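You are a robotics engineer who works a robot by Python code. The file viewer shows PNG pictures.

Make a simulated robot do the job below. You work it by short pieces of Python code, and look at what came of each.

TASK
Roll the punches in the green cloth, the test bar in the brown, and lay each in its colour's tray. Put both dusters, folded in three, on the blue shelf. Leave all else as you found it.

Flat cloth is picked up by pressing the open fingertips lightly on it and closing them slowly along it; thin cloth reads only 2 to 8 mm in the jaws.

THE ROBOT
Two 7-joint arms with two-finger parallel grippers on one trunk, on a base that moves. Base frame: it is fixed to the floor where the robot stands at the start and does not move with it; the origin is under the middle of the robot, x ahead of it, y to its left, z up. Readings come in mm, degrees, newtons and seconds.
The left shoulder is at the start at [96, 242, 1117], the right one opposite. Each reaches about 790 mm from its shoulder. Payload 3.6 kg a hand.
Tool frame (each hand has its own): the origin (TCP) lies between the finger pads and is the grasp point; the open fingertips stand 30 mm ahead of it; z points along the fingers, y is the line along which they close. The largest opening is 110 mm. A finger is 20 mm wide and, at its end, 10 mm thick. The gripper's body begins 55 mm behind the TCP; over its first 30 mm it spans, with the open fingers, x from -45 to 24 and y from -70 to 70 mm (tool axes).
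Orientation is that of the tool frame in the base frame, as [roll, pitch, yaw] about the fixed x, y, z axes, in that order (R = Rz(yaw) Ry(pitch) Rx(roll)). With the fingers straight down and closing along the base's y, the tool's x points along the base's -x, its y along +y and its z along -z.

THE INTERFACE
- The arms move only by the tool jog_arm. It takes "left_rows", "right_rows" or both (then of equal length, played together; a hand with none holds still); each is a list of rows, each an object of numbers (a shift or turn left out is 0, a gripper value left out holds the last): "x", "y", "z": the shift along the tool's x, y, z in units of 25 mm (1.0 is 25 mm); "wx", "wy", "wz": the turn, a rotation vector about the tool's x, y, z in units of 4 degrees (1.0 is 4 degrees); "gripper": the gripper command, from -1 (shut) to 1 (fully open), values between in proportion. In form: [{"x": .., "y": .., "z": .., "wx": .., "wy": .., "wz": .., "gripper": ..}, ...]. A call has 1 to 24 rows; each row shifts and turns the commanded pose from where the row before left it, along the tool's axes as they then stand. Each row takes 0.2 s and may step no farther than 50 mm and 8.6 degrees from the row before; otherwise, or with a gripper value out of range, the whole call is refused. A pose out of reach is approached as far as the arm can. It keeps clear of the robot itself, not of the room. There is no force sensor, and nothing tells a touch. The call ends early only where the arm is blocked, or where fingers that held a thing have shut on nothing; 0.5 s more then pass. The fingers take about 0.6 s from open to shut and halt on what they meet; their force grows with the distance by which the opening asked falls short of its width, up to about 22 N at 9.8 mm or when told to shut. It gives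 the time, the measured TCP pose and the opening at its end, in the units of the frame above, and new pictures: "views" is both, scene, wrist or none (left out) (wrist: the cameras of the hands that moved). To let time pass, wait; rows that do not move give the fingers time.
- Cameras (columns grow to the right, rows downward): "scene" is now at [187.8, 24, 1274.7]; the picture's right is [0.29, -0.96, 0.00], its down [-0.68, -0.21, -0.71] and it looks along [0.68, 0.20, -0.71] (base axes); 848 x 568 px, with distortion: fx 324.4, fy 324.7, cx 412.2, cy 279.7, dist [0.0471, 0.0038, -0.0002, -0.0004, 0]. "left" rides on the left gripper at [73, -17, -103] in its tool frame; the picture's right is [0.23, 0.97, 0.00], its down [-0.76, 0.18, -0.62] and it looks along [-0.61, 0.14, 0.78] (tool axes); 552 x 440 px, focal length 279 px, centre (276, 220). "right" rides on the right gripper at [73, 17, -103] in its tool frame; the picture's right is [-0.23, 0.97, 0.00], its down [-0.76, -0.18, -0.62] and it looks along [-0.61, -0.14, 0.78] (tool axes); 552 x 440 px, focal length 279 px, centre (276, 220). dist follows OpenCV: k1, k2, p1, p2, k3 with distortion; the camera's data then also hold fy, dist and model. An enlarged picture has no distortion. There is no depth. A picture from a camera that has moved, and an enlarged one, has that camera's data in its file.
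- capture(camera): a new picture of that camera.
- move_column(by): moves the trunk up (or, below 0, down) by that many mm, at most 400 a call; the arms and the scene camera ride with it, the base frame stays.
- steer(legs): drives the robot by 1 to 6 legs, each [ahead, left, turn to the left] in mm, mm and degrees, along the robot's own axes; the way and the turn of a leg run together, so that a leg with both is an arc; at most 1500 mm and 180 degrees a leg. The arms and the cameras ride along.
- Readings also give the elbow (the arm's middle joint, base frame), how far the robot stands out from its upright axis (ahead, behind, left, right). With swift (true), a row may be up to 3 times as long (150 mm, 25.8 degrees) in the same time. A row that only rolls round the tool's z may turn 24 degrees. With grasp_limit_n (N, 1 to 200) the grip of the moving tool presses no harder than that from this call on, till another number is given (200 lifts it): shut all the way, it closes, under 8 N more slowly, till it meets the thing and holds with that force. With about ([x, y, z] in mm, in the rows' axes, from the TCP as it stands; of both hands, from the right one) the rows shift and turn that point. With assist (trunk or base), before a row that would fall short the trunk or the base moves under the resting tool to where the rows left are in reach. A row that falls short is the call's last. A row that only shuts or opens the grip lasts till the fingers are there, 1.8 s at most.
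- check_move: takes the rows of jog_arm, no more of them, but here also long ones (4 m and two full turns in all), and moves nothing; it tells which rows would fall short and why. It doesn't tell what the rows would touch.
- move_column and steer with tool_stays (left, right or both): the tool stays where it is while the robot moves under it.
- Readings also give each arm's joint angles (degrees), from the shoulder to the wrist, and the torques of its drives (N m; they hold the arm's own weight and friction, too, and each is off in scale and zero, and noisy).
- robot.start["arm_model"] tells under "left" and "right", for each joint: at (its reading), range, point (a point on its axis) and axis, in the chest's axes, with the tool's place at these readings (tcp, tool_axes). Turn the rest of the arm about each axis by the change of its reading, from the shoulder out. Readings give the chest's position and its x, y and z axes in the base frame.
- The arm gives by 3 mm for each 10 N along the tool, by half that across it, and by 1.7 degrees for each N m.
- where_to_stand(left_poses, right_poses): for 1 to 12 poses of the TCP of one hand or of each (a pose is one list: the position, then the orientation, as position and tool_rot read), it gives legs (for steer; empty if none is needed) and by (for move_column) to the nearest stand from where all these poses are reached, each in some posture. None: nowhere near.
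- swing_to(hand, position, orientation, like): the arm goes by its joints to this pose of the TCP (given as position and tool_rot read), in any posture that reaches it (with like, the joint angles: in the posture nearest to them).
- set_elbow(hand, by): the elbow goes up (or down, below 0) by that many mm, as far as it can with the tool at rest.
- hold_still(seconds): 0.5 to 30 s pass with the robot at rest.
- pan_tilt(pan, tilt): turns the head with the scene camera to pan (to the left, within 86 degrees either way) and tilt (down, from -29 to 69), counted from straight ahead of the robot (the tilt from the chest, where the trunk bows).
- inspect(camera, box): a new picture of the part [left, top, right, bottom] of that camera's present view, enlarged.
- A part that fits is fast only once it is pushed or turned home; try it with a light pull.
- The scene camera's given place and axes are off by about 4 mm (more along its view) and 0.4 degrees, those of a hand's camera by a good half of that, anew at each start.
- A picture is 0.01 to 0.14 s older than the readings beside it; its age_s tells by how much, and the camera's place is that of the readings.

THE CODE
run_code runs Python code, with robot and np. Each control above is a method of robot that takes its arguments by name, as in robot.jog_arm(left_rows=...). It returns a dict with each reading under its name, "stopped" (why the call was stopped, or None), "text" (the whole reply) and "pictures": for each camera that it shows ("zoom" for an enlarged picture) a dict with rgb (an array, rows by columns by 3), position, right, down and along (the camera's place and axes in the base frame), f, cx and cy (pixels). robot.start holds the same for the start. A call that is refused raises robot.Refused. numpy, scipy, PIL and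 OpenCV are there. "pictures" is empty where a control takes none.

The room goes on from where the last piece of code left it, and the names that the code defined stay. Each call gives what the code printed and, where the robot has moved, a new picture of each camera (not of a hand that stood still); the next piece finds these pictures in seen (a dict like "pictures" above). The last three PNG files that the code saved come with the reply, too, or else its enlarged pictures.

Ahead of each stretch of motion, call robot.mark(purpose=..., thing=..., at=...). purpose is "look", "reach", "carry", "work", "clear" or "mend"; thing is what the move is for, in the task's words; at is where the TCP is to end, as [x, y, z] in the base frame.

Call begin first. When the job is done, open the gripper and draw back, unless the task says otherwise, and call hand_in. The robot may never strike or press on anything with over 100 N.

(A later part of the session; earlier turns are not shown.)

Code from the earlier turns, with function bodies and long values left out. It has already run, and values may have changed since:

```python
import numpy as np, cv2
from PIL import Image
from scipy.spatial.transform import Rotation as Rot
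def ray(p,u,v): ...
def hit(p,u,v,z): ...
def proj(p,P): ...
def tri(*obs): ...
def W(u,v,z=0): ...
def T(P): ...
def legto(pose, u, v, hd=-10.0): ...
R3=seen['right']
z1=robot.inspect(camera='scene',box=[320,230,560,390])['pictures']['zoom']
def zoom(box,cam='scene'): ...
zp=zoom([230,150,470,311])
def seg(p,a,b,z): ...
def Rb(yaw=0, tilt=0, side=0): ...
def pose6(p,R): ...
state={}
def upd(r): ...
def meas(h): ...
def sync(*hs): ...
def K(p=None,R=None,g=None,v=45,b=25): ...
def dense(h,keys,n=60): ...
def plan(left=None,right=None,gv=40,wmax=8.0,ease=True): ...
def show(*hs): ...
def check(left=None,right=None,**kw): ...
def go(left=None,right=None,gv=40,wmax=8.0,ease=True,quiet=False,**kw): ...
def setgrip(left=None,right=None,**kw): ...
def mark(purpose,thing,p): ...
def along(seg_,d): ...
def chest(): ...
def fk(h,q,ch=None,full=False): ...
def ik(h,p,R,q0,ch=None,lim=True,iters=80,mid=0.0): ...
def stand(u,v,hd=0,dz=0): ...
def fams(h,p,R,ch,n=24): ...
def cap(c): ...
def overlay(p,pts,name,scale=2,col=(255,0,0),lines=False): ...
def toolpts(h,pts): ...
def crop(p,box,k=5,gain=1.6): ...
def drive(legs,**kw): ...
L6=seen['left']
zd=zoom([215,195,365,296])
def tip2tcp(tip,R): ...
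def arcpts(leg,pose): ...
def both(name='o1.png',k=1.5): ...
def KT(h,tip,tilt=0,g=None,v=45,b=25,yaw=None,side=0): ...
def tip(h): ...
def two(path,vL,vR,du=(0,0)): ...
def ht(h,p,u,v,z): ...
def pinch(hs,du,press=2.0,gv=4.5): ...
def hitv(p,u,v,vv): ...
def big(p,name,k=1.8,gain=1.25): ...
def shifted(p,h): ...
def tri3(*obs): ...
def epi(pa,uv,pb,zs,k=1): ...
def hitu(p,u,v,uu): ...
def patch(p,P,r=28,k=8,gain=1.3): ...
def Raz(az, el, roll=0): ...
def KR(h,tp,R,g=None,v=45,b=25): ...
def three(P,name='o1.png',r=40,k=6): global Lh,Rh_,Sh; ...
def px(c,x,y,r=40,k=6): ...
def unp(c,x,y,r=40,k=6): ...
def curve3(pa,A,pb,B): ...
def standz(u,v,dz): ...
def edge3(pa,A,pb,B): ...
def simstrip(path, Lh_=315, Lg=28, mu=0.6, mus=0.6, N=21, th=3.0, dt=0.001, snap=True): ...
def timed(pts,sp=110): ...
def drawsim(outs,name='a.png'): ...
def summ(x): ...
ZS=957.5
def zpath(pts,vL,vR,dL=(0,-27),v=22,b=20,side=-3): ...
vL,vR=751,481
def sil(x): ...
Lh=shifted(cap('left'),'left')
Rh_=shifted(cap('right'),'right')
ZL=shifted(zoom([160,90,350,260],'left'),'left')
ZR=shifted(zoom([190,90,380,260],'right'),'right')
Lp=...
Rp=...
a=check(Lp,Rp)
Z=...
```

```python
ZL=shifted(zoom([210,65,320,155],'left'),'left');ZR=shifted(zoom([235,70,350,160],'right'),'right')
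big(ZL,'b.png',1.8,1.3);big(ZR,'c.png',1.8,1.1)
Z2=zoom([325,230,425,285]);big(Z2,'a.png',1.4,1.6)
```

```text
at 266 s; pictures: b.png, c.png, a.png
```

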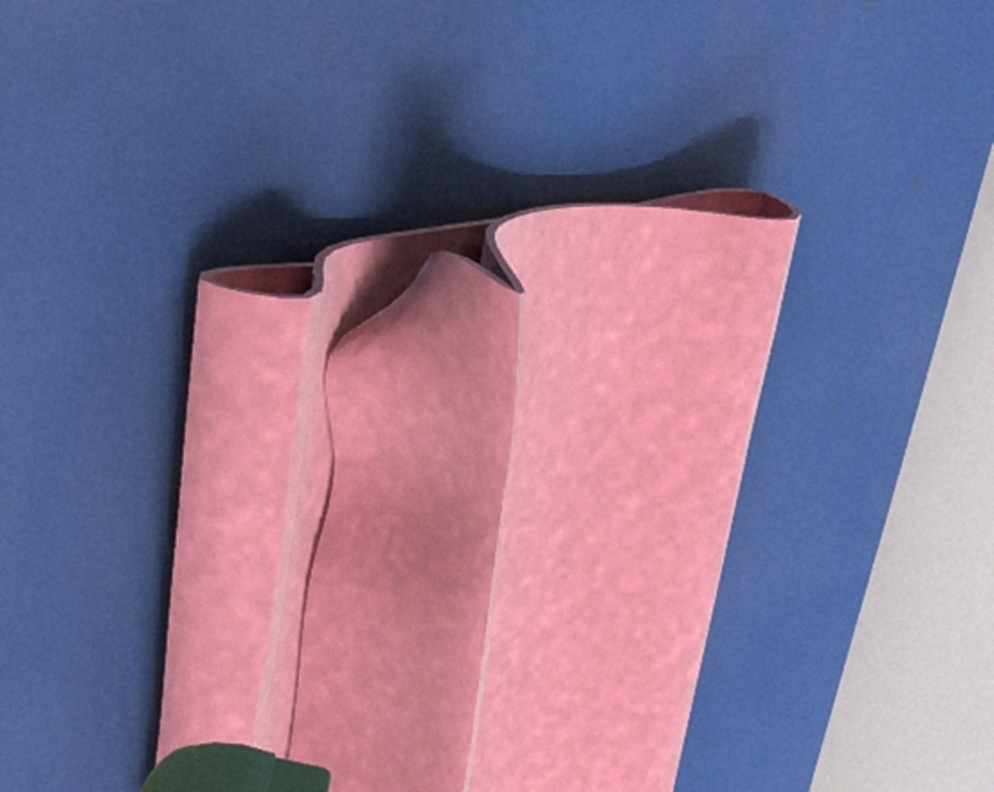

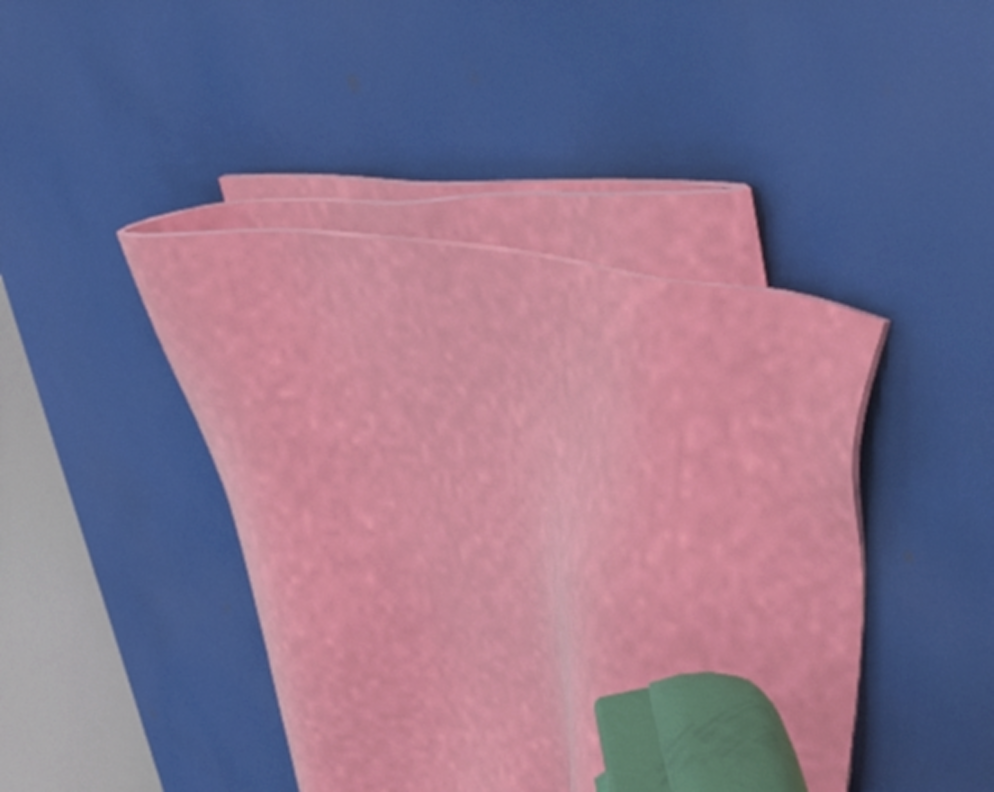

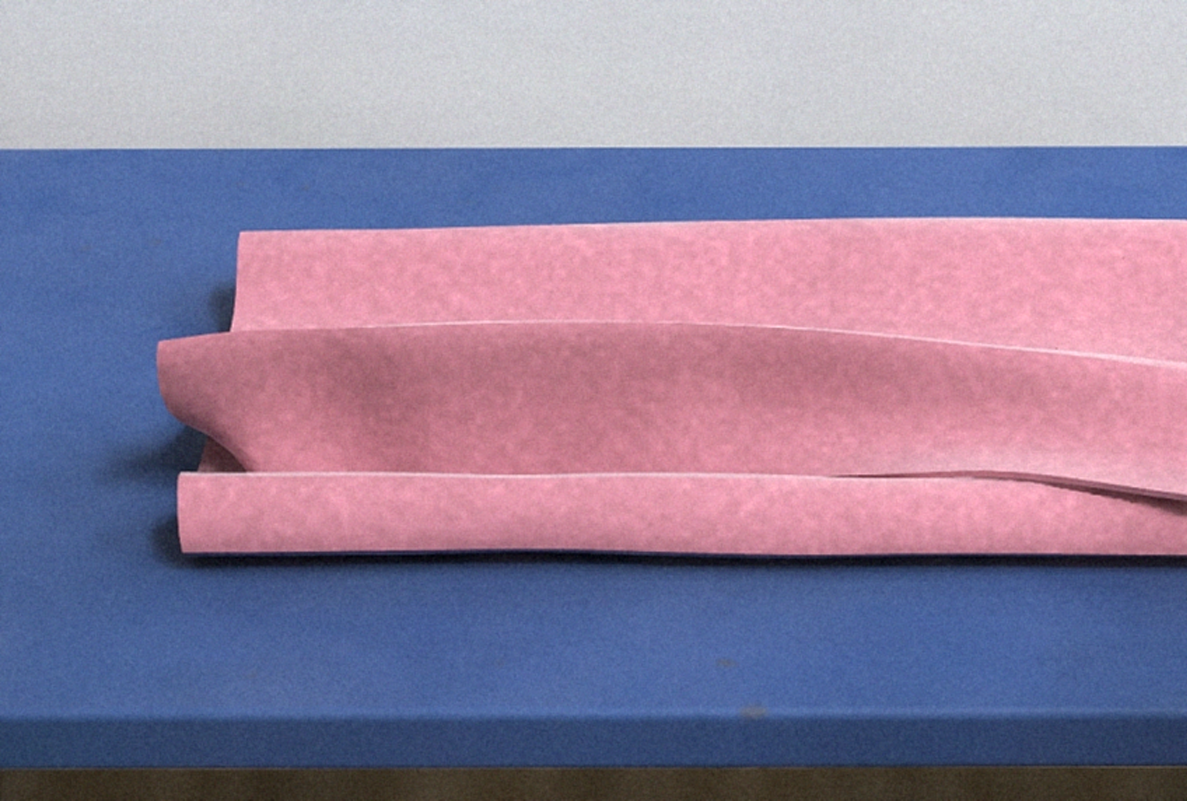

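```python
k1,k2=1.8,1.4
for n,a,b in (('near crease low',(200,272),(183,551)),('loop top',(320,295),(178,474)),('ridge',(523,292),(159,341)),('far crease',(799,214),(240,232)),('flap knee',(437,253),(190,421))):
    print(n,tri3((ZL,a[0]/k1,a[1]/k1),(Z2,b[0]/k2,b[1]/k2)))
edge3(Z2,np.array([(159,341),(158,380),(170,408),(190,421),(215,436),(245,468)])/k2,ZL,np.array([(523,292),(490,272),(465,258),(437,253),(420,275),(390,303),(335,342)])/k1)
print('far slope',[hitv(ZL,x/k1,y/k1,762) for x,y in ((523,292),(505,268),(492,240),(500,220),(540,208),(620,204),(700,214),(799,214))])
print('2nd layer',[hitv(ZL,x/k1,y/k1,760) for x,y in ((200,272),(260,292),(320,295),(318,262),(340,242),(420,232),(490,222))])
print('flap edge',[T(hit(ZL,x/k1,y/k1,966)) for x,y in ((335,342),(325,380),(333,470),(310,570),(290,750))])
print('ridge line',[T(hit(Z,x/1.4,y/1.4,985)) for x,y in ((206,440),(300,434),(420,431),(600,441),(750,457),(850,474))])
print('R corner',T(hit(Z,974/1.4,562/1.4,961)),T(hit(Z,1003/1.4,538/1.4,961)),T(hit(Z,944/1.4,380/1.4,972)))
```

```text
near crease low (array([546.8, 761.9, 962. ]), array([0.3, 0.3]))
loop top (array([555.2, 762.8, 972.9]), array([0.8, 0.8]))
ridge (array([572.2, 767.5, 989.3]), array([0.3, 0.3]))
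far crease (array([646.4, 767.8, 973.9]), array([0.1, 0.1]))
flap knee (array([577.1, 765.2, 970.7]), array([0.1, 0.1]))
[113.6 243.6] [571.8 767.6 989.2] [0. 0.]
[112.9 271.4] [570.8 768.4 982.1] [0. 0.]
[121.4 291.4] [571.7 767.2 976.1] [0. 0.]
[135.7 300.7] [569.9 763.6 974.5] [0. 0.]
[153.6 311.4] [573.2 760.3 969.7] [0. 0.]
[175.  334.3] [566.7 754.3 966.8] [0. 0.]
far slope [array([587.3, 762. , 976.9]), array([592.1, 762. , 969.1]), array([599.3, 762. , 959.8]), array([607.7, 762. , 953.3]), array([619.3, 762. , 949.9]), array([636. , 762. , 950.3]), array([647.6, 762. , 956. ]), array([668.2, 762. , 958.6])]
2nd layer [array([551. , 760. , 957.8]), array([554.1, 760. , 965.1]), array([561.6, 760. , 967.5]), array([570.5, 760. , 957.5]), array([579.8, 760. , 951.7]), array([595.8, 760. , 950.2]), array([611.3, 760. , 948.4])]
flap edge [array([566.8, 753.5, 966. ]), array([566. , 748.9, 966. ]), array([569.7, 737.1, 966. ]), array([568.1, 724. , 966. ]), array([569.3, 697.9, 966. ])]
ridge line [array([580. , 769.5, 985. ]), array([584.8, 734.1, 985. ]), array([587.1, 687.8, 985. ]), array([578.4, 617.9, 985. ]), array([565. , 561.2, 985. ]), array([551.4, 525. , 985. ])]
R corner [527.7 480.5 961. ] [544.9 466.4 961. ] [659.1 470.5 972. ]
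at 266 s; pictures: none, as the robot has not moved
```

```python
mark('reach','yellow duster',[430,1135,1128])
drive([legto(state['robot x, y, heading'],-224,985,-10)])
r=upd(robot.pan_tilt(pan=25,tilt=30))
Sh=cap('scene');print(proj(Sh,W(540,1385,870)))
```

```text
robot [-228.8  999.5] hd -0.1 None 268.4
[[384.5 296.5]]
at 270 s; pictures: scene, right, left
```

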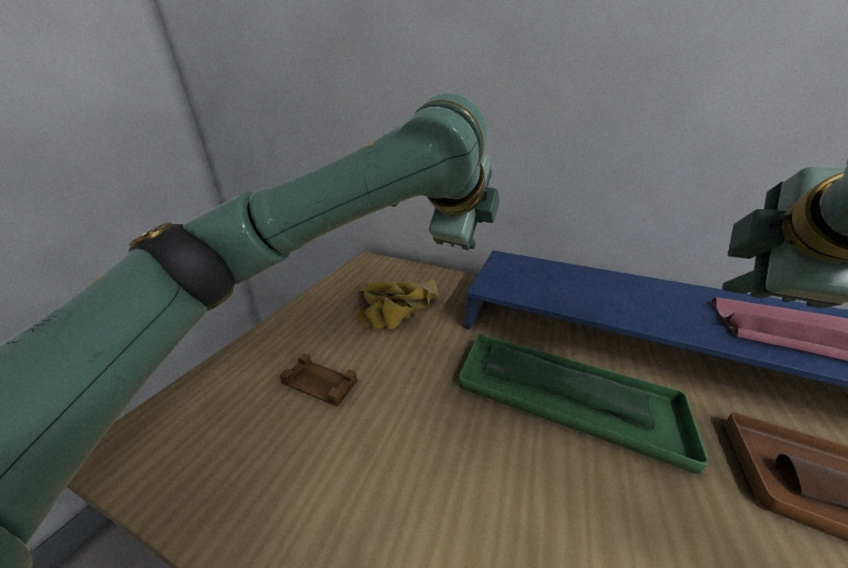

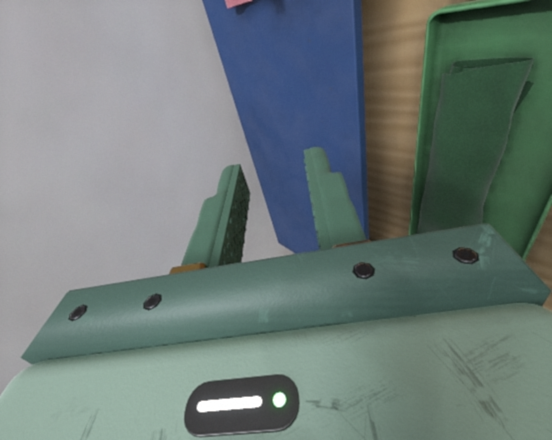

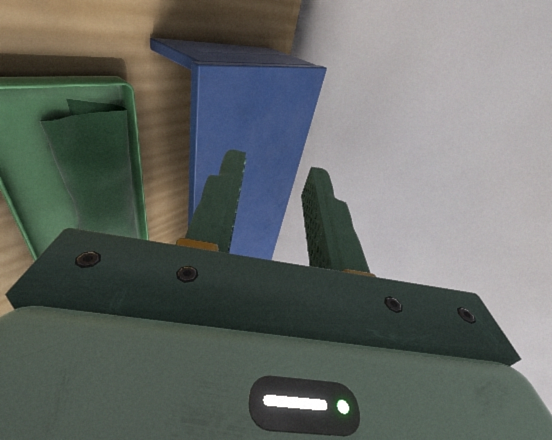

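```python
ZY=zoom([340,262,460,342]);big(ZY,'a.png',1.6,1.9)
ZP=zoom([700,280,848,380]);big(ZP,'b.png',1.4,1.6)
```

```text
at 270 s; pictures: a.png, b.png
```

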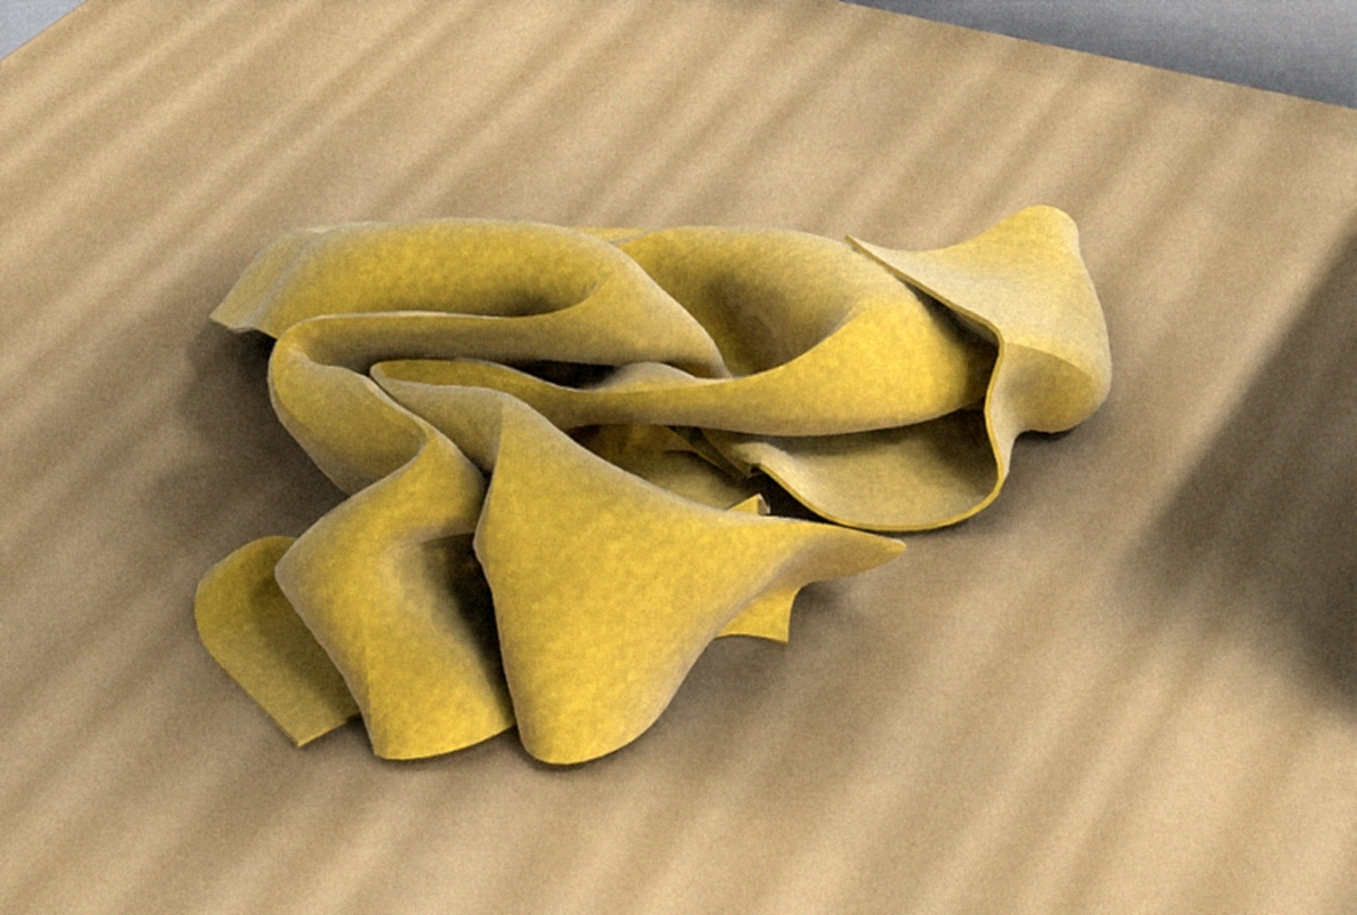

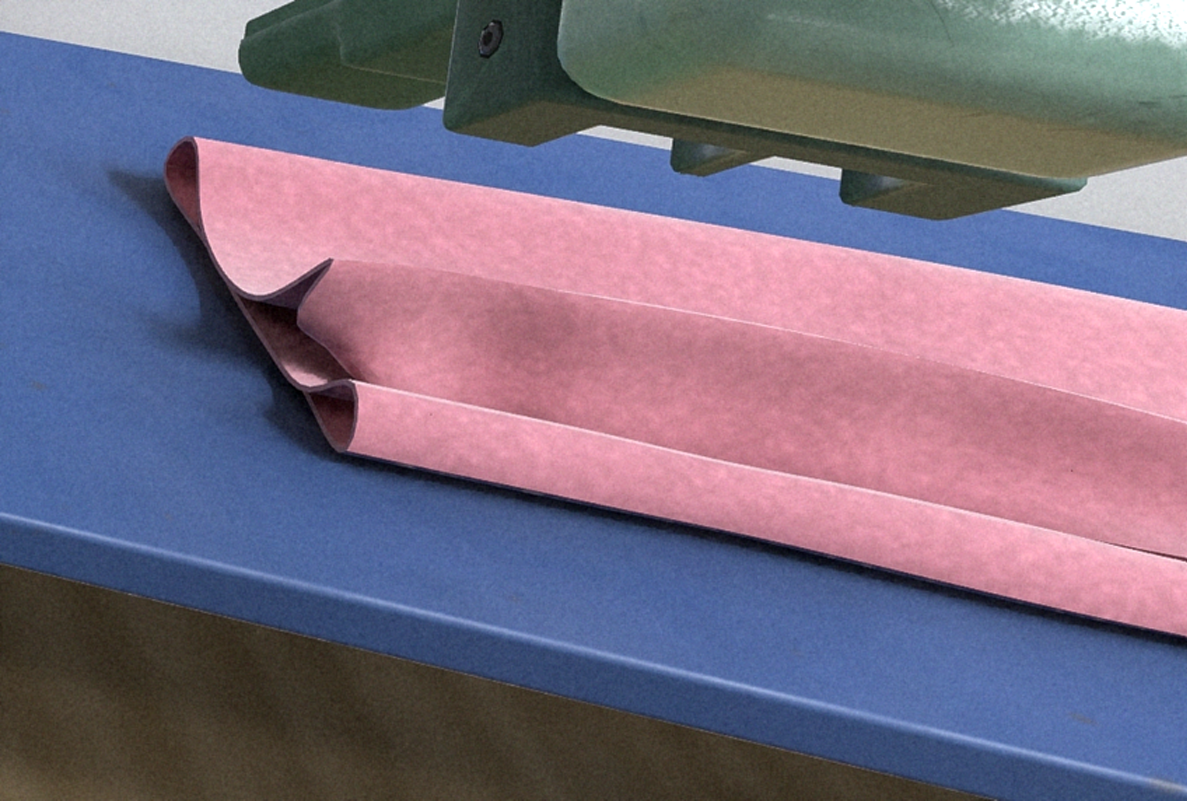

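```python
k=1.6
print('A',T(hit(ZY,300/k,745/k,863)),'B',T(hit(ZY,788/k,642/k,863)),'D',T(hit(ZY,210/k,318/k,875)))
for z in (885,900,915): print('C',T(hit(ZY,848/k,236/k,z)))
print('outline',[T(hit(ZY,x/k,y/k,862)) for x,y in ((200,610),(385,758),(560,765),(900,531),(1060,430))])
for n,v in list(globals().items()):
    if isinstance(v,dict) and 'rgb' in v and 'position' in v:
        try:
            c=proj(v,W(560,1370,880))[0];h,w=v['rgb'].shape[:2]
            d=(W(560,1370,880)-np.array(v['position']))@np.array(v['along'])
            if d>0 and 0<c[0]<w and 0<c[1]<h: print(n,T(v['position']),c,round(v['f']),round(d))
        except Exception as e: pass
```

```text
A [ 425.7 1365.4  863. ] B [ 494.5 1295.1  863. ] D [ 533.4 1454.8  875. ]
C [ 610.  1334.9  885. ]
C [ 586.7 1324.4  900. ]
C [ 563.5 1313.8  915. ]
outline [array([ 455.3, 1407.5,  862. ]), array([ 430.2, 1349.4,  862. ]), array([ 442.4, 1318.2,  862. ]), array([ 540.1, 1291. ,  862. ]), array([ 589.5, 1274.9,  862. ])]
S0 [-228.3  -19.7 1274.7] [166.6  94.9] 324 1218
S1 [-249.    18.2 1297.5] [388.8 190.6] 324 1568
S2 [-229.    -0.  1343.5] [280.9 371. ] 324 1481
S3 [-129.2 1382.1 1294.5] [425.6 273.7] 324 803
R3 [  98.5 1378.5 1142.1] [323.5 327.4] 279 489
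z1 [-129.2 1382.1 1294.5] [374.5 157.8] 1155 803
S4 [-140.3 1362.1 1273.4] [344.4 185.4] 324 757
zp [-140.3 1362.1 1273.4] [400.4 124.9] 1160 757
zd [ -69.8 1240.7 1279.5] [635.1 187.8] 1846 725
S6 [ -69.8 1240.7 1279.5] [328.6 228.2] 324 725
L6 [ 235.8 1333.2 1133. ] [473.9 235.8] 279 336
S7 [ -76.   948.6 1270.1] [226.1 165.3] 324 716
S [ -24.7  619.  1297.6] [ 49.5 300.9] 324 714
S8 [ -78.2  570.9 1269.6] [ 53.4 152.4] 324 735
Sh [ -36.2 1041.2 1301.8] [393.7 290.4] 324 799
ZY [ -36.2 1041.2 1301.8] [378.3 204.3] 2297 799
at 270 s; pictures: none, as the robot has not moved
```

```python
big(zd,'a.png',1.6,1.7)
Image.fromarray(patch(L6,[530,1360,880],r=100,k=5,gain=1.0)).save('b.png')
Image.fromarray(np.hstack([patch(zp,[530,1360,880],r=150,k=2,gain=1.7)])).resize((1000,1000),Image.BICUBIC).save('c.png')
```

```text
at 270 s; pictures: a.png, b.png, c.png
```

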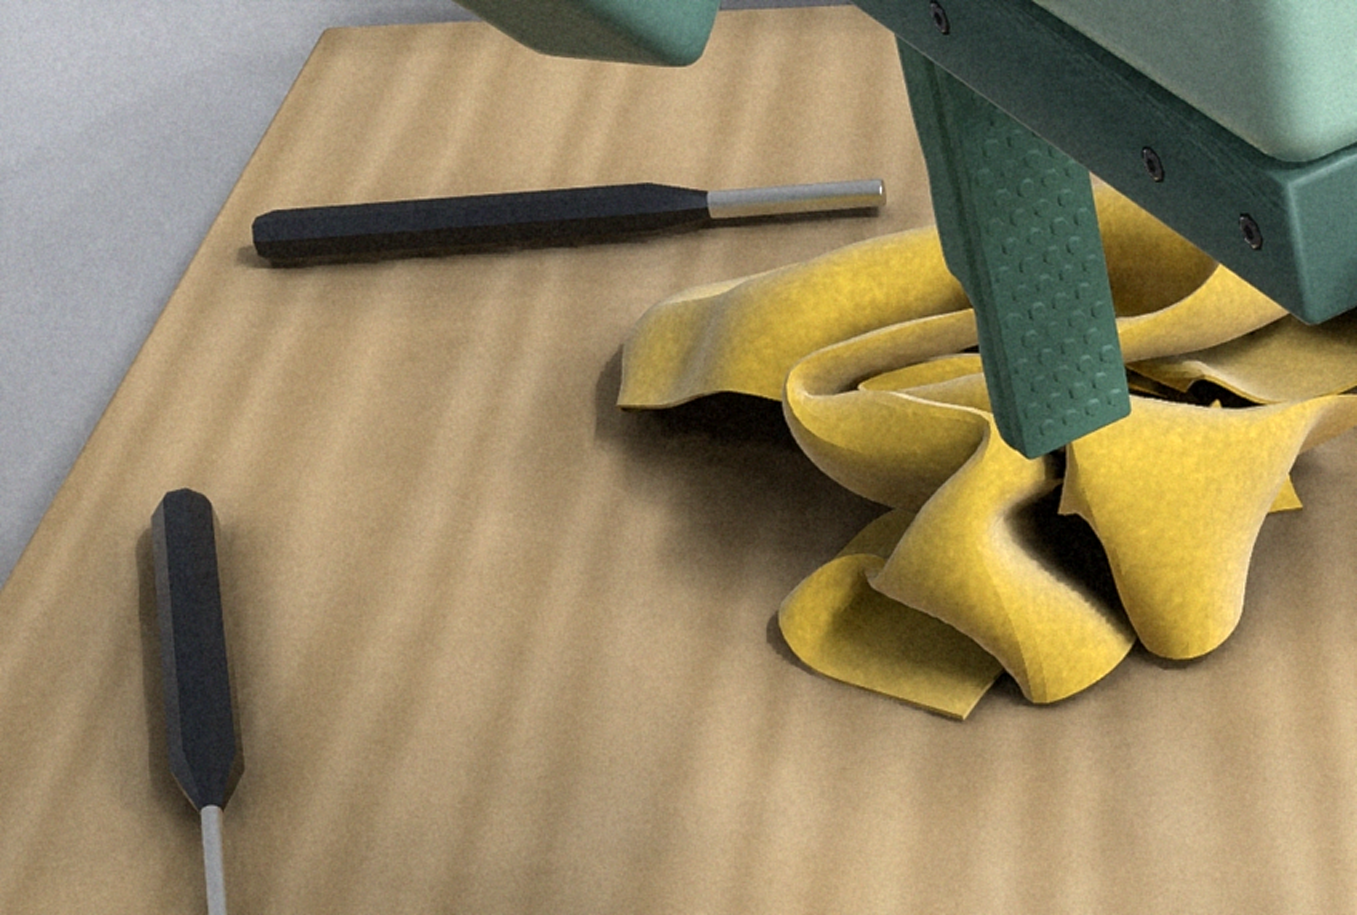

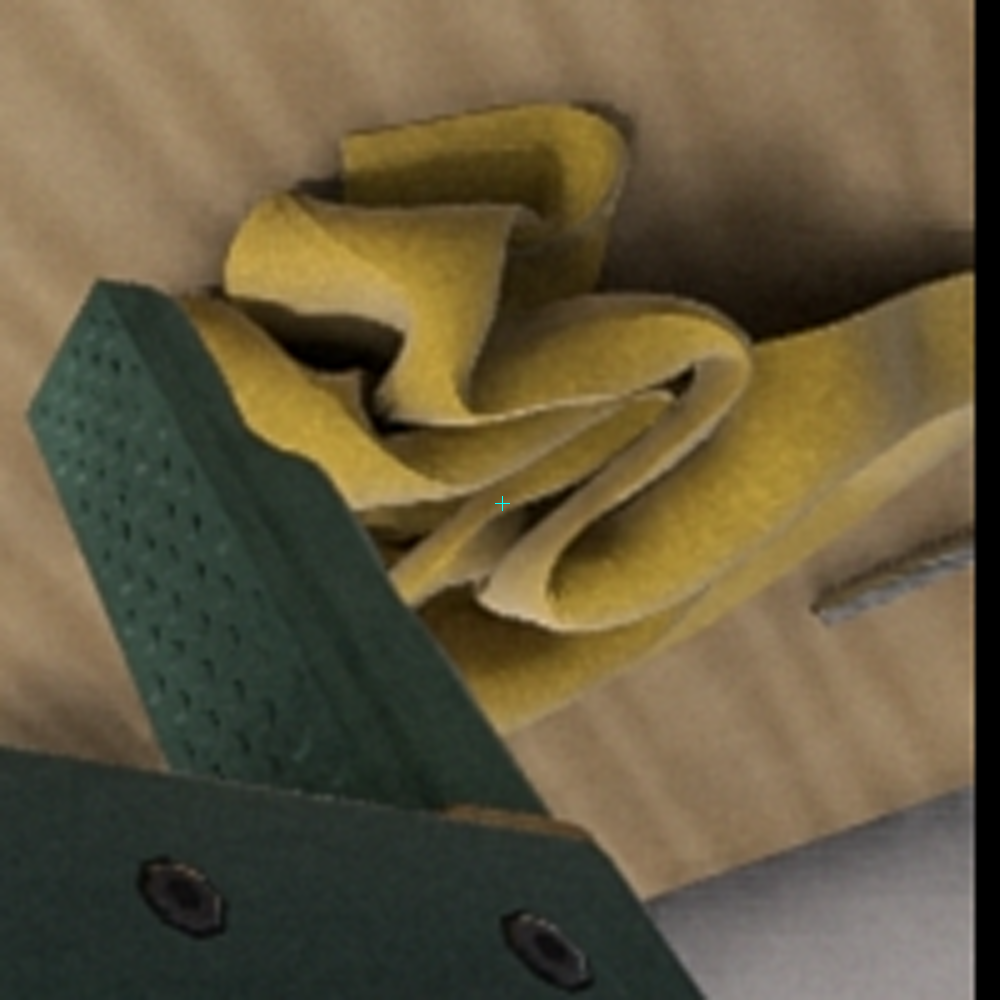

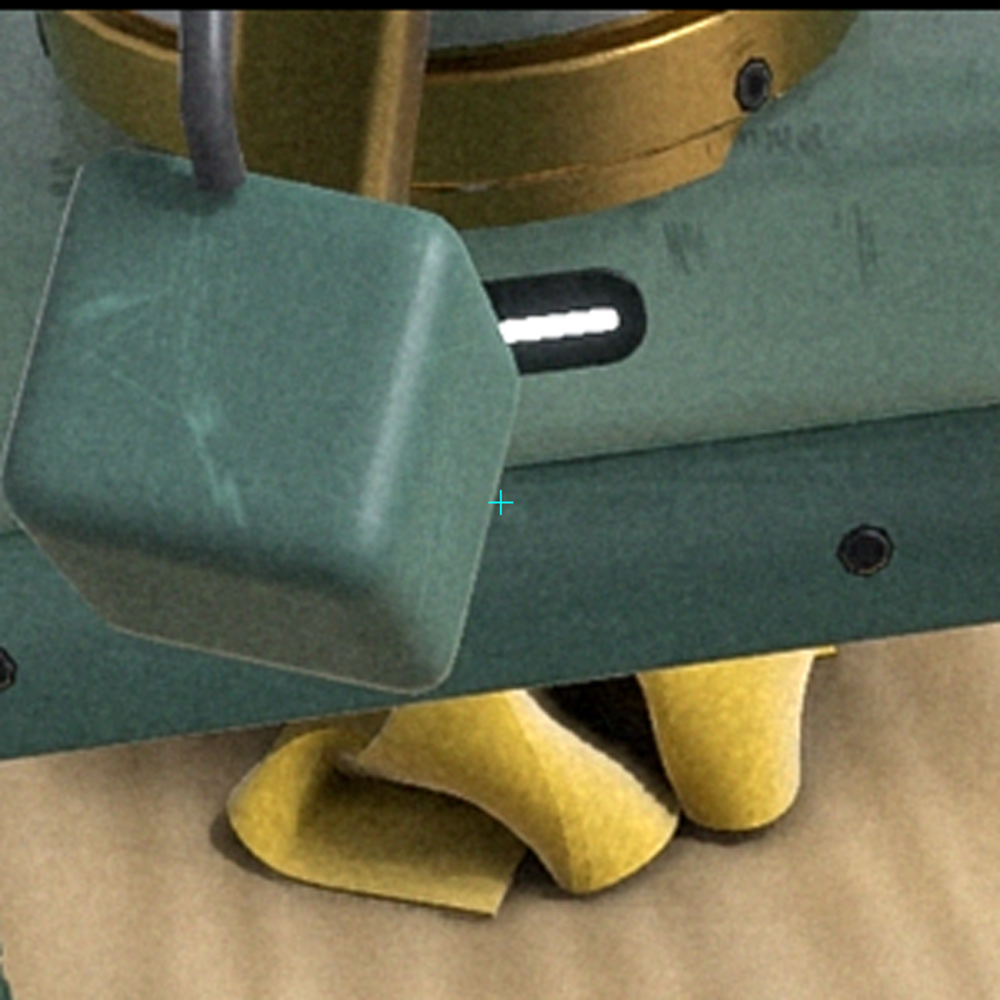

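```python
k=1.6
print('D',tri3((ZY,210/k,318/k),(zd,617/k,405/k)))
print('A',tri3((ZY,300/k,745/k),(zd,964/k,719/k)))
print('B',tri3((ZY,788/k,642/k),(zd,1302/k,507/k)))
big(z1,'a.png',1.6,1.7)
Image.fromarray(patch(R3,[540,1370,880],r=80,k=6,gain=1.2)).save('b.png')
```

```text
D (array([ 554.4, 1470.1,  859.3]), array([0., 0.]))
A (array([ 439.1, 1374.9,  849.7]), array([0.5, 0.5]))
B (array([ 509.4, 1302.2,  850.4]), array([0.2, 0.2]))
at 270 s; pictures: a.png, b.png
```

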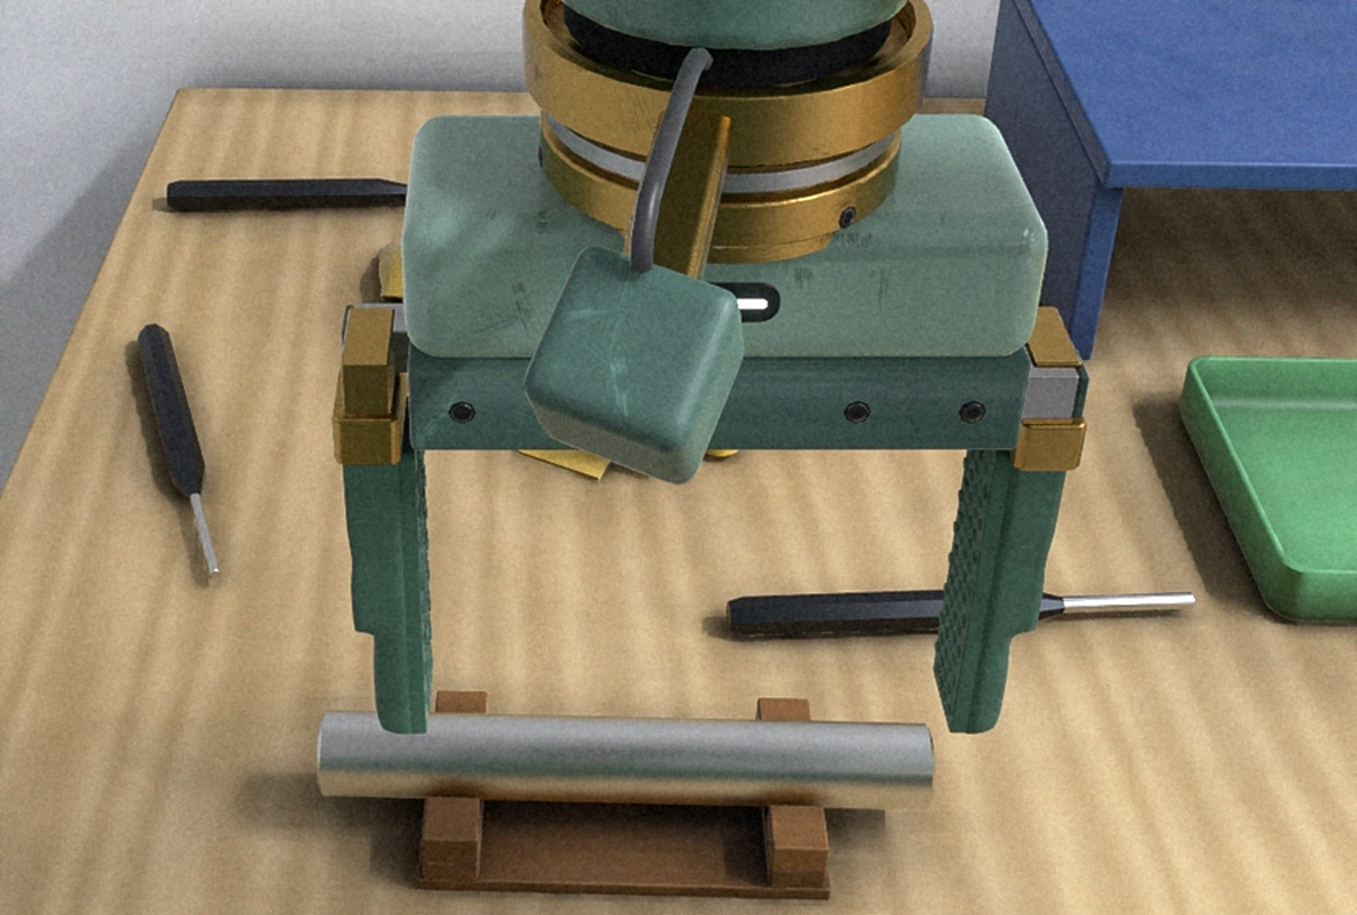

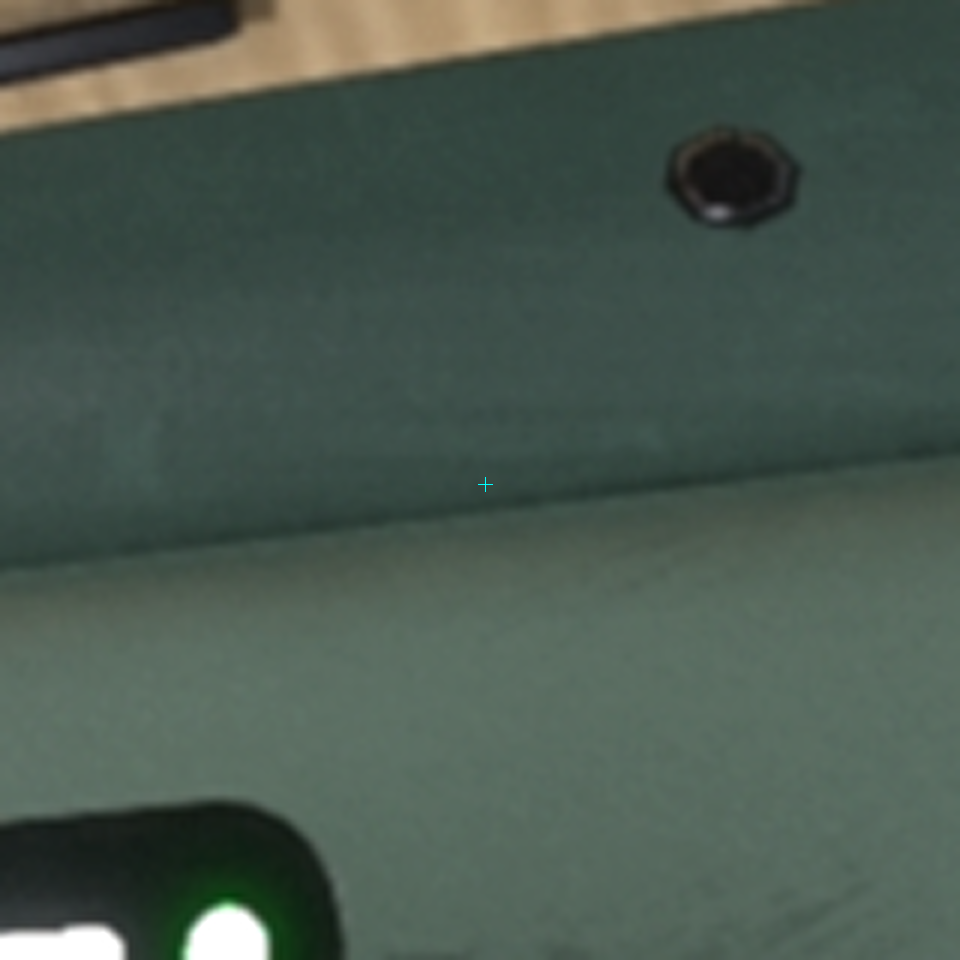

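```python
Lp=[KT('left',[445,1270,1075],48,g=30,v=45,b=40),KT('left',[500,1335,975],50,g=26,v=35)]
a=check(Lp,None)
if 'every row' in a['text']:
    mark('reach','yellow duster',[480,1335,995])
    go(Lp,None)
    Lh=shifted(cap('left'),'left');c=proj(Lh,W(570,1330,890))[0];print(c)
    ZL=shifted(zoom([max(0,c[0]-120),max(0,c[1]-100),c[0]+120,c[1]+95],'left'),'left');big(ZL,'a.png',2,1.2)
```

```text
8 rows: every row is in reach
8 rows
left at [ 481.7 1332.3  994.6] off [ 0.1 -0.7  0.3] rot err 0.3 w 27.7 q [83.1, 49.0, -61.8, 86.8, 68.0, -72.1, -33.3] elb [  84.1 1463.  1061. ]
[251.1 110.2]
at 272 s; pictures: scene, left, a.png
```

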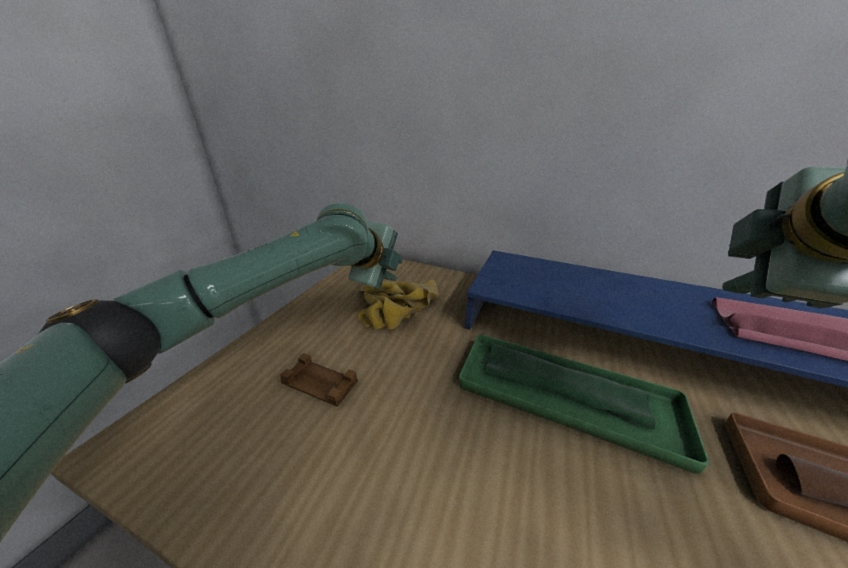

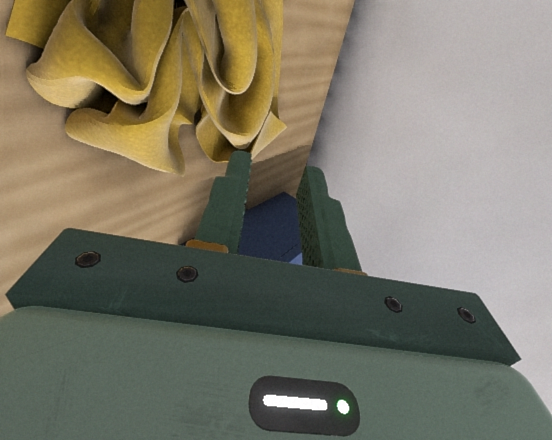

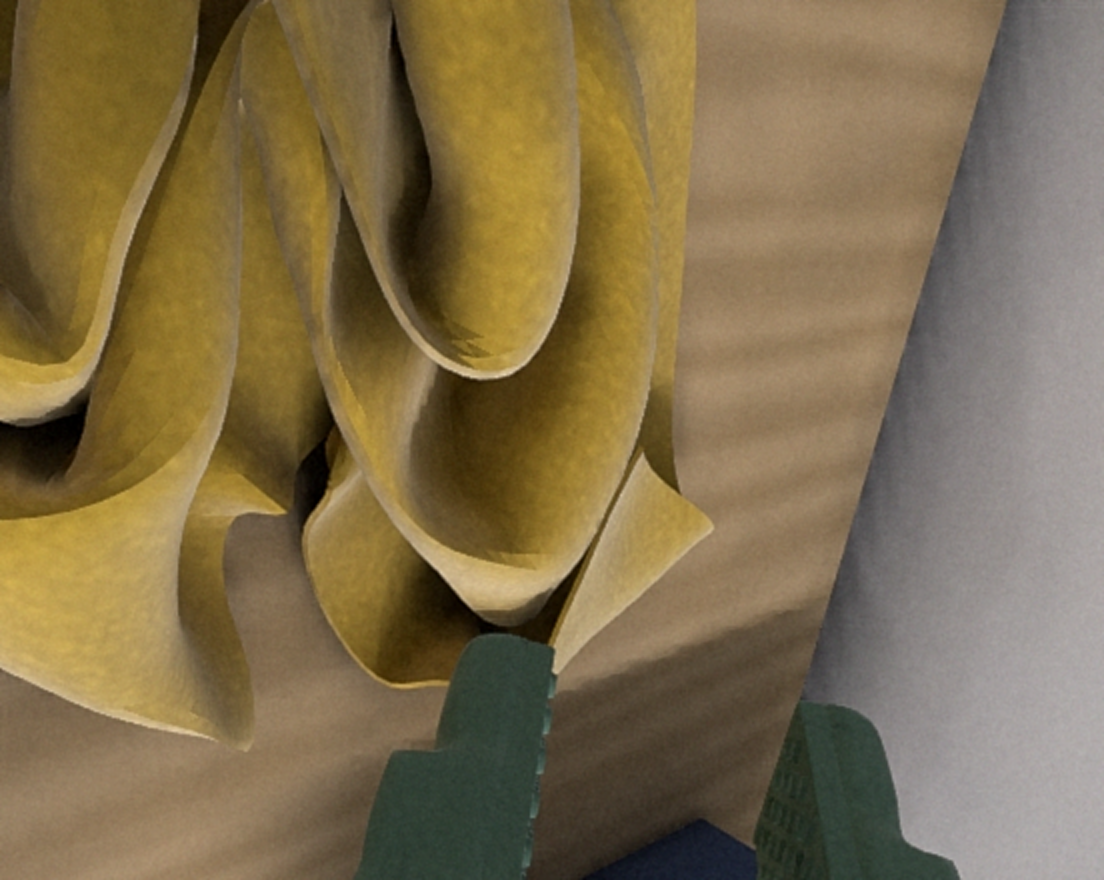

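```python
k=1.6
print('C',tri3((ZY,848/k,236/k),(ZL,643/2,452/2)))
print('peak',tri3((ZY,1045/k,206/k),(ZL,713/2,526/2)))
print('B',tri3((ZY,788/k,642/k),(ZL,222/2,570/2)))
print('horn',tri3((ZY,905/k,545/k),(ZL,248/2,748/2)))
print('A',tri3((ZY,300/k,745/k),(Lh,7,36)))
edge3(ZY,np.array([(848,236),(890,268),(940,300),(985,325)])/k,ZL,np.array([(643,452),(620,495),(595,545),(570,600),(553,645)])/2)
print('fold under')
edge3(ZY,np.array([(700,228),(780,232),(840,243),(870,270),(860,305),(820,345),(770,372),(680,388)])/k,ZL,np.array([(640,120),(657,230),(650,380),(615,490),(560,565),(480,560),(410,530),(345,430),(320,330)])/2)
```

```text
C (array([ 594.5, 1328.3,  893.6]), array([1.2, 1.2]))
peak (array([ 643.3, 1301.2,  881.9]), array([1.5, 1.5]))
B (array([ 518.3, 1302.1,  851.5]), array([6.7, 6.7]))
horn (array([ 511.8, 1277.8,  880.2]), array([0.3, 0.3]))
A (array([ 429.2, 1367.4,  860.1]), array([0.4, 0.4]))
[530.  147.5] [ 594.5 1328.3  893.6] [1.2 1.2]
[556.2 167.5] [ 599.9 1320.2  885.8] [0. 0.]
[587.5 187.5] [ 592.7 1305.   885.5] [0. 0.]
[615.6 203.1] [ 584.7 1291.2  887.2] [0. 0.]
fold under
[437.5 142.5] [ 531.  1331.7  929.7] [0. 0.]
[487.5 145. ] [ 566.3 1331.   909.8] [0.4 0.4]
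[525.  151.9] [ 581.6 1324.5  899.2] [1.6 1.6]
[543.8 168.8] [ 590.2 1320.6  890.5] [0. 0.]
[537.5 190.6] [ 654.7 1352.   837.6] [0. 0.]
[512.5 215.6] [ 674.2 1371.7  809.9] [0. 0.]
[481.2 232.5] [ 537.9 1319.7  894.6] [0.1 0.1]
[425.  242.5] [ 523.1 1332.9  895.8] [0.1 0.1]
at 272 s; pictures: none, as the robot has not moved
```

```python
def Raz2(az,tilt,yaw=-90): return Rot.from_euler('z',az,degrees=True).as_matrix()@Rb(yaw,tilt)
for az in (0,8):
    R=Raz2(az,55)
    check([KR('left',[490,1440,935],R,g=24,v=35,b=10),KR('left',[540,1448,880],R,g=24,v=35,b=0),KR('left',[570,1450,880],R,g=24,v=35)],None)
R=Raz2(0,55)
mark('reach','yellow duster',[470,1445,945])
go([KR('left',[495,1446,928],R,g=24,v=35,b=10)],None)
Lh=shifted(cap('left'),'left');c=proj(Lh,W(560,1450,872))[0];print(c)
ZL=shifted(zoom([max(0,c[0]-100),max(0,c[1]-80),c[0]+100,c[1]+80],'left'),'left');big(ZL,'a.png',2,1.2)
ZY2=zoom([335,265,415,325]);big(ZY2,'b.png',1.4,1.9)
```

```text
8 rows: every row is in reach
7 rows: every row is in reach
5 rows
left at [ 475.2 1443.2  944.5] off [ 0.3 -0.8 -0.7] rot err 0.1 w 24.7 q [73.5, 59.0, -59.3, 80.0, 66.4, -47.8, -51.5] elb [  35.1 1499.  1047.1]
[266.  111.2]
at 274 s; pictures: scene, left, a.png, b.png
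```

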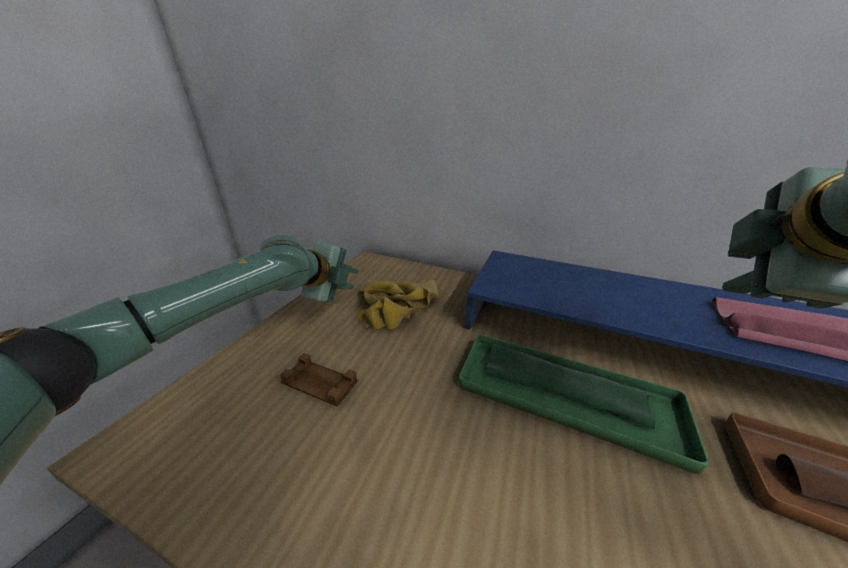

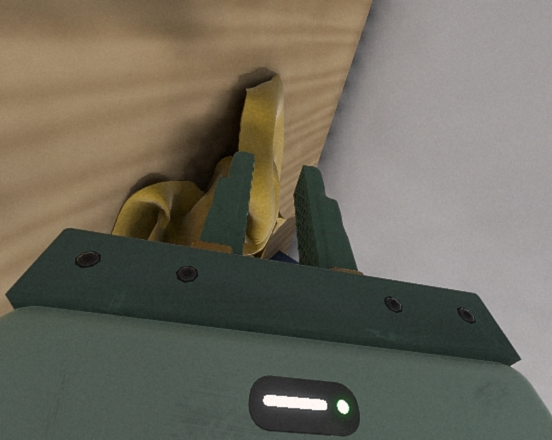

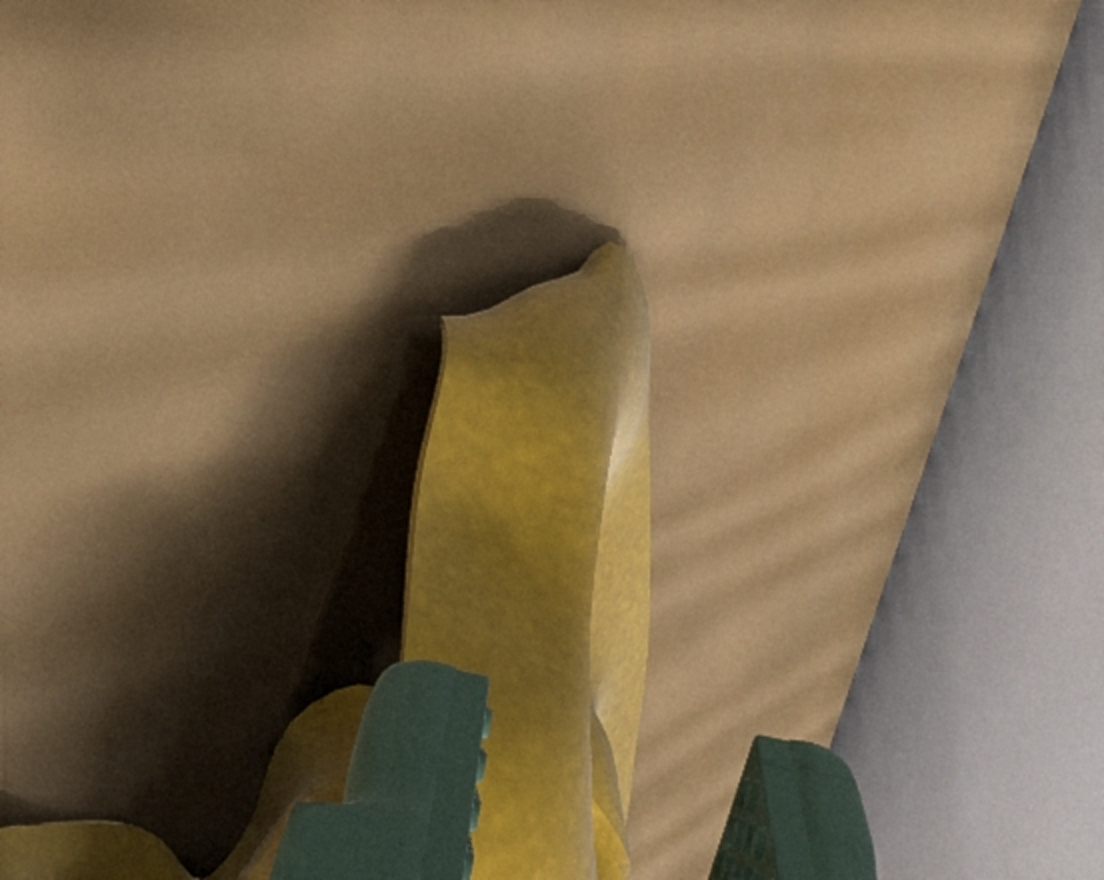

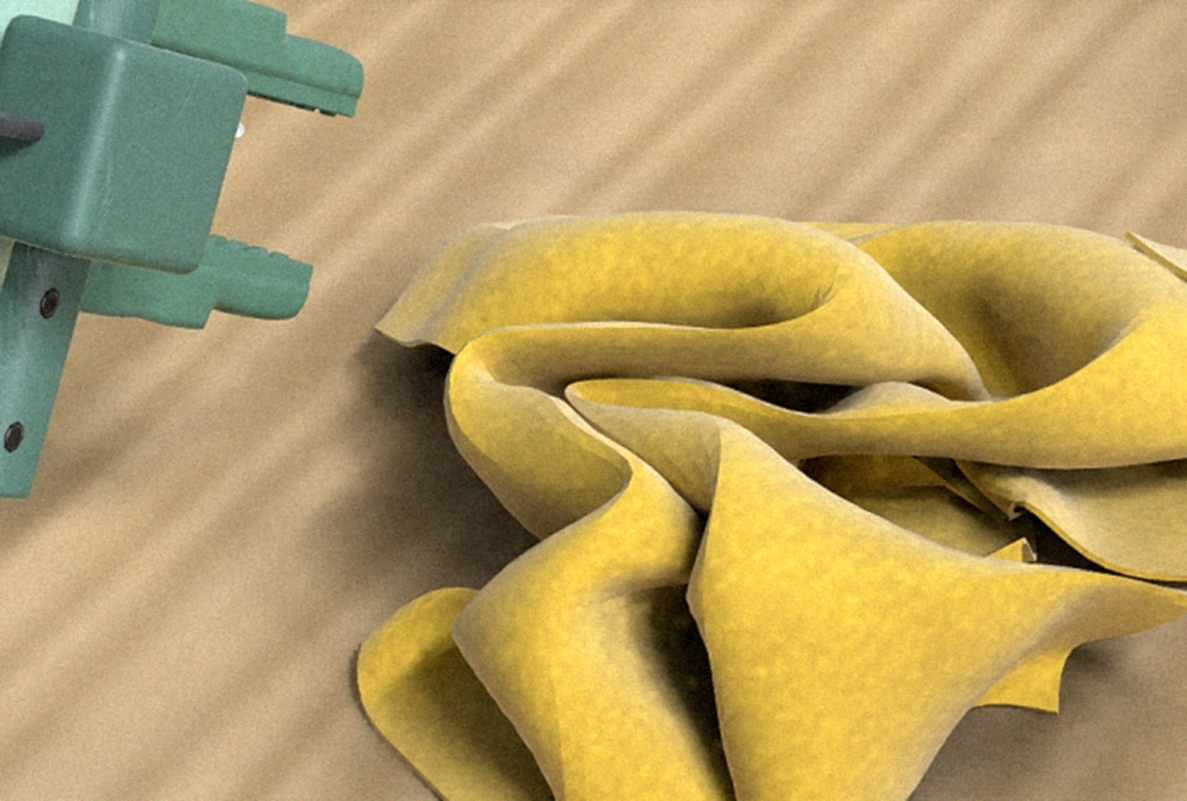

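```python
k=1.4
print('D',tri3((ZY2,375/k,327/k),(ZL,443/2,317/2)))
edge3(ZY2,np.array([(390,337),(410,346),(430,343),(452,353)])/k,ZL,np.array([(443,317),(441,370),(425,450),(410,530),(403,660)])/2)
print('with zd');edge3(zd,np.array([(617,405),(665,408),(700,395),(735,391),(780,400)])/1.6,ZL,np.array([(443,317),(441,370),(425,450),(410,530),(403,660),(400,800)])/2)
print('d2');edge3(ZL,np.array([(480,312),(530,288),(580,272),(610,242)])/2,ZY2,np.array([(375,327),(405,295),(425,263),(455,235),(485,224),(520,222)])/k)
print('finger tips seen',tri3((ZY2,313/k,266/k),(ZL,487/2,677/2)),'tip told',tip('left'))
Rr=meas('left')[1];print('expected lower pad corners',tip('left')-12.3*Rr[:,1]+10*Rr[:,0],tip('left')-12.3*Rr[:,1]-10*Rr[:,0])
for s in (1,-1): print(proj(ZY2,W(*(tip('left')-12.3*Rr[:,1]+s*10*Rr[:,0])))*k,proj(ZL,W(*(tip('left')-12.3*Rr[:,1]+s*10*Rr[:,0])))*2)
```

```text
D (array([ 545. , 1464.1,  864.2]), array([2., 2.]))
[278.6 240.7] [ 512.2 1436.5  889.4] [0.4 0.4]
[292.9 247.1] [ 515.4 1434.5  886.6] [0.1 0.1]
[307.1 245. ] [ 518.7 1432.8  885. ] [0.8 0.8]
[322.9 252.1] [ 522.3 1430.5  881.9] [0.4 0.4]
with zd
[385.6 253.1] [ 507.1 1452.7  891.1] [0. 0.]
[415.6 255. ] [ 521.8 1447.5  879.6] [0. 0.]
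[437.5 246.9] [ 511.6 1435.3  889.6] [0. 0.]
[459.4 244.4] [ 514.8 1428.3  888.1] [0. 0.]
[487.5 250. ] [ 535.9 1425.2  870.7] [0. 0.]
d2
[240. 156.] [ 548.5 1465.2  864.8] [0. 0.]
[265. 144.] [ 560.  1467.2  863.8] [0. 0.]
[290. 136.] [ 569.9 1469.   864.6] [0. 0.]
[305. 121.] [ 579.1 1471.9  862.4] [0. 0.]
finger tips seen (array([ 503.3, 1445.1,  907.2]), array([0.3, 0.3])) tip told [ 495.3 1445.2  927.2]
expected lower pad corners [ 488.2 1455.2  917.2] [ 488.2 1435.2  917.2]
[[209.6 246.1]] [[492.6 663.9]]
[[306.2 271. ]] [[456.3 844.1]]
at 274 s; pictures: none, as the robot has not moved
```

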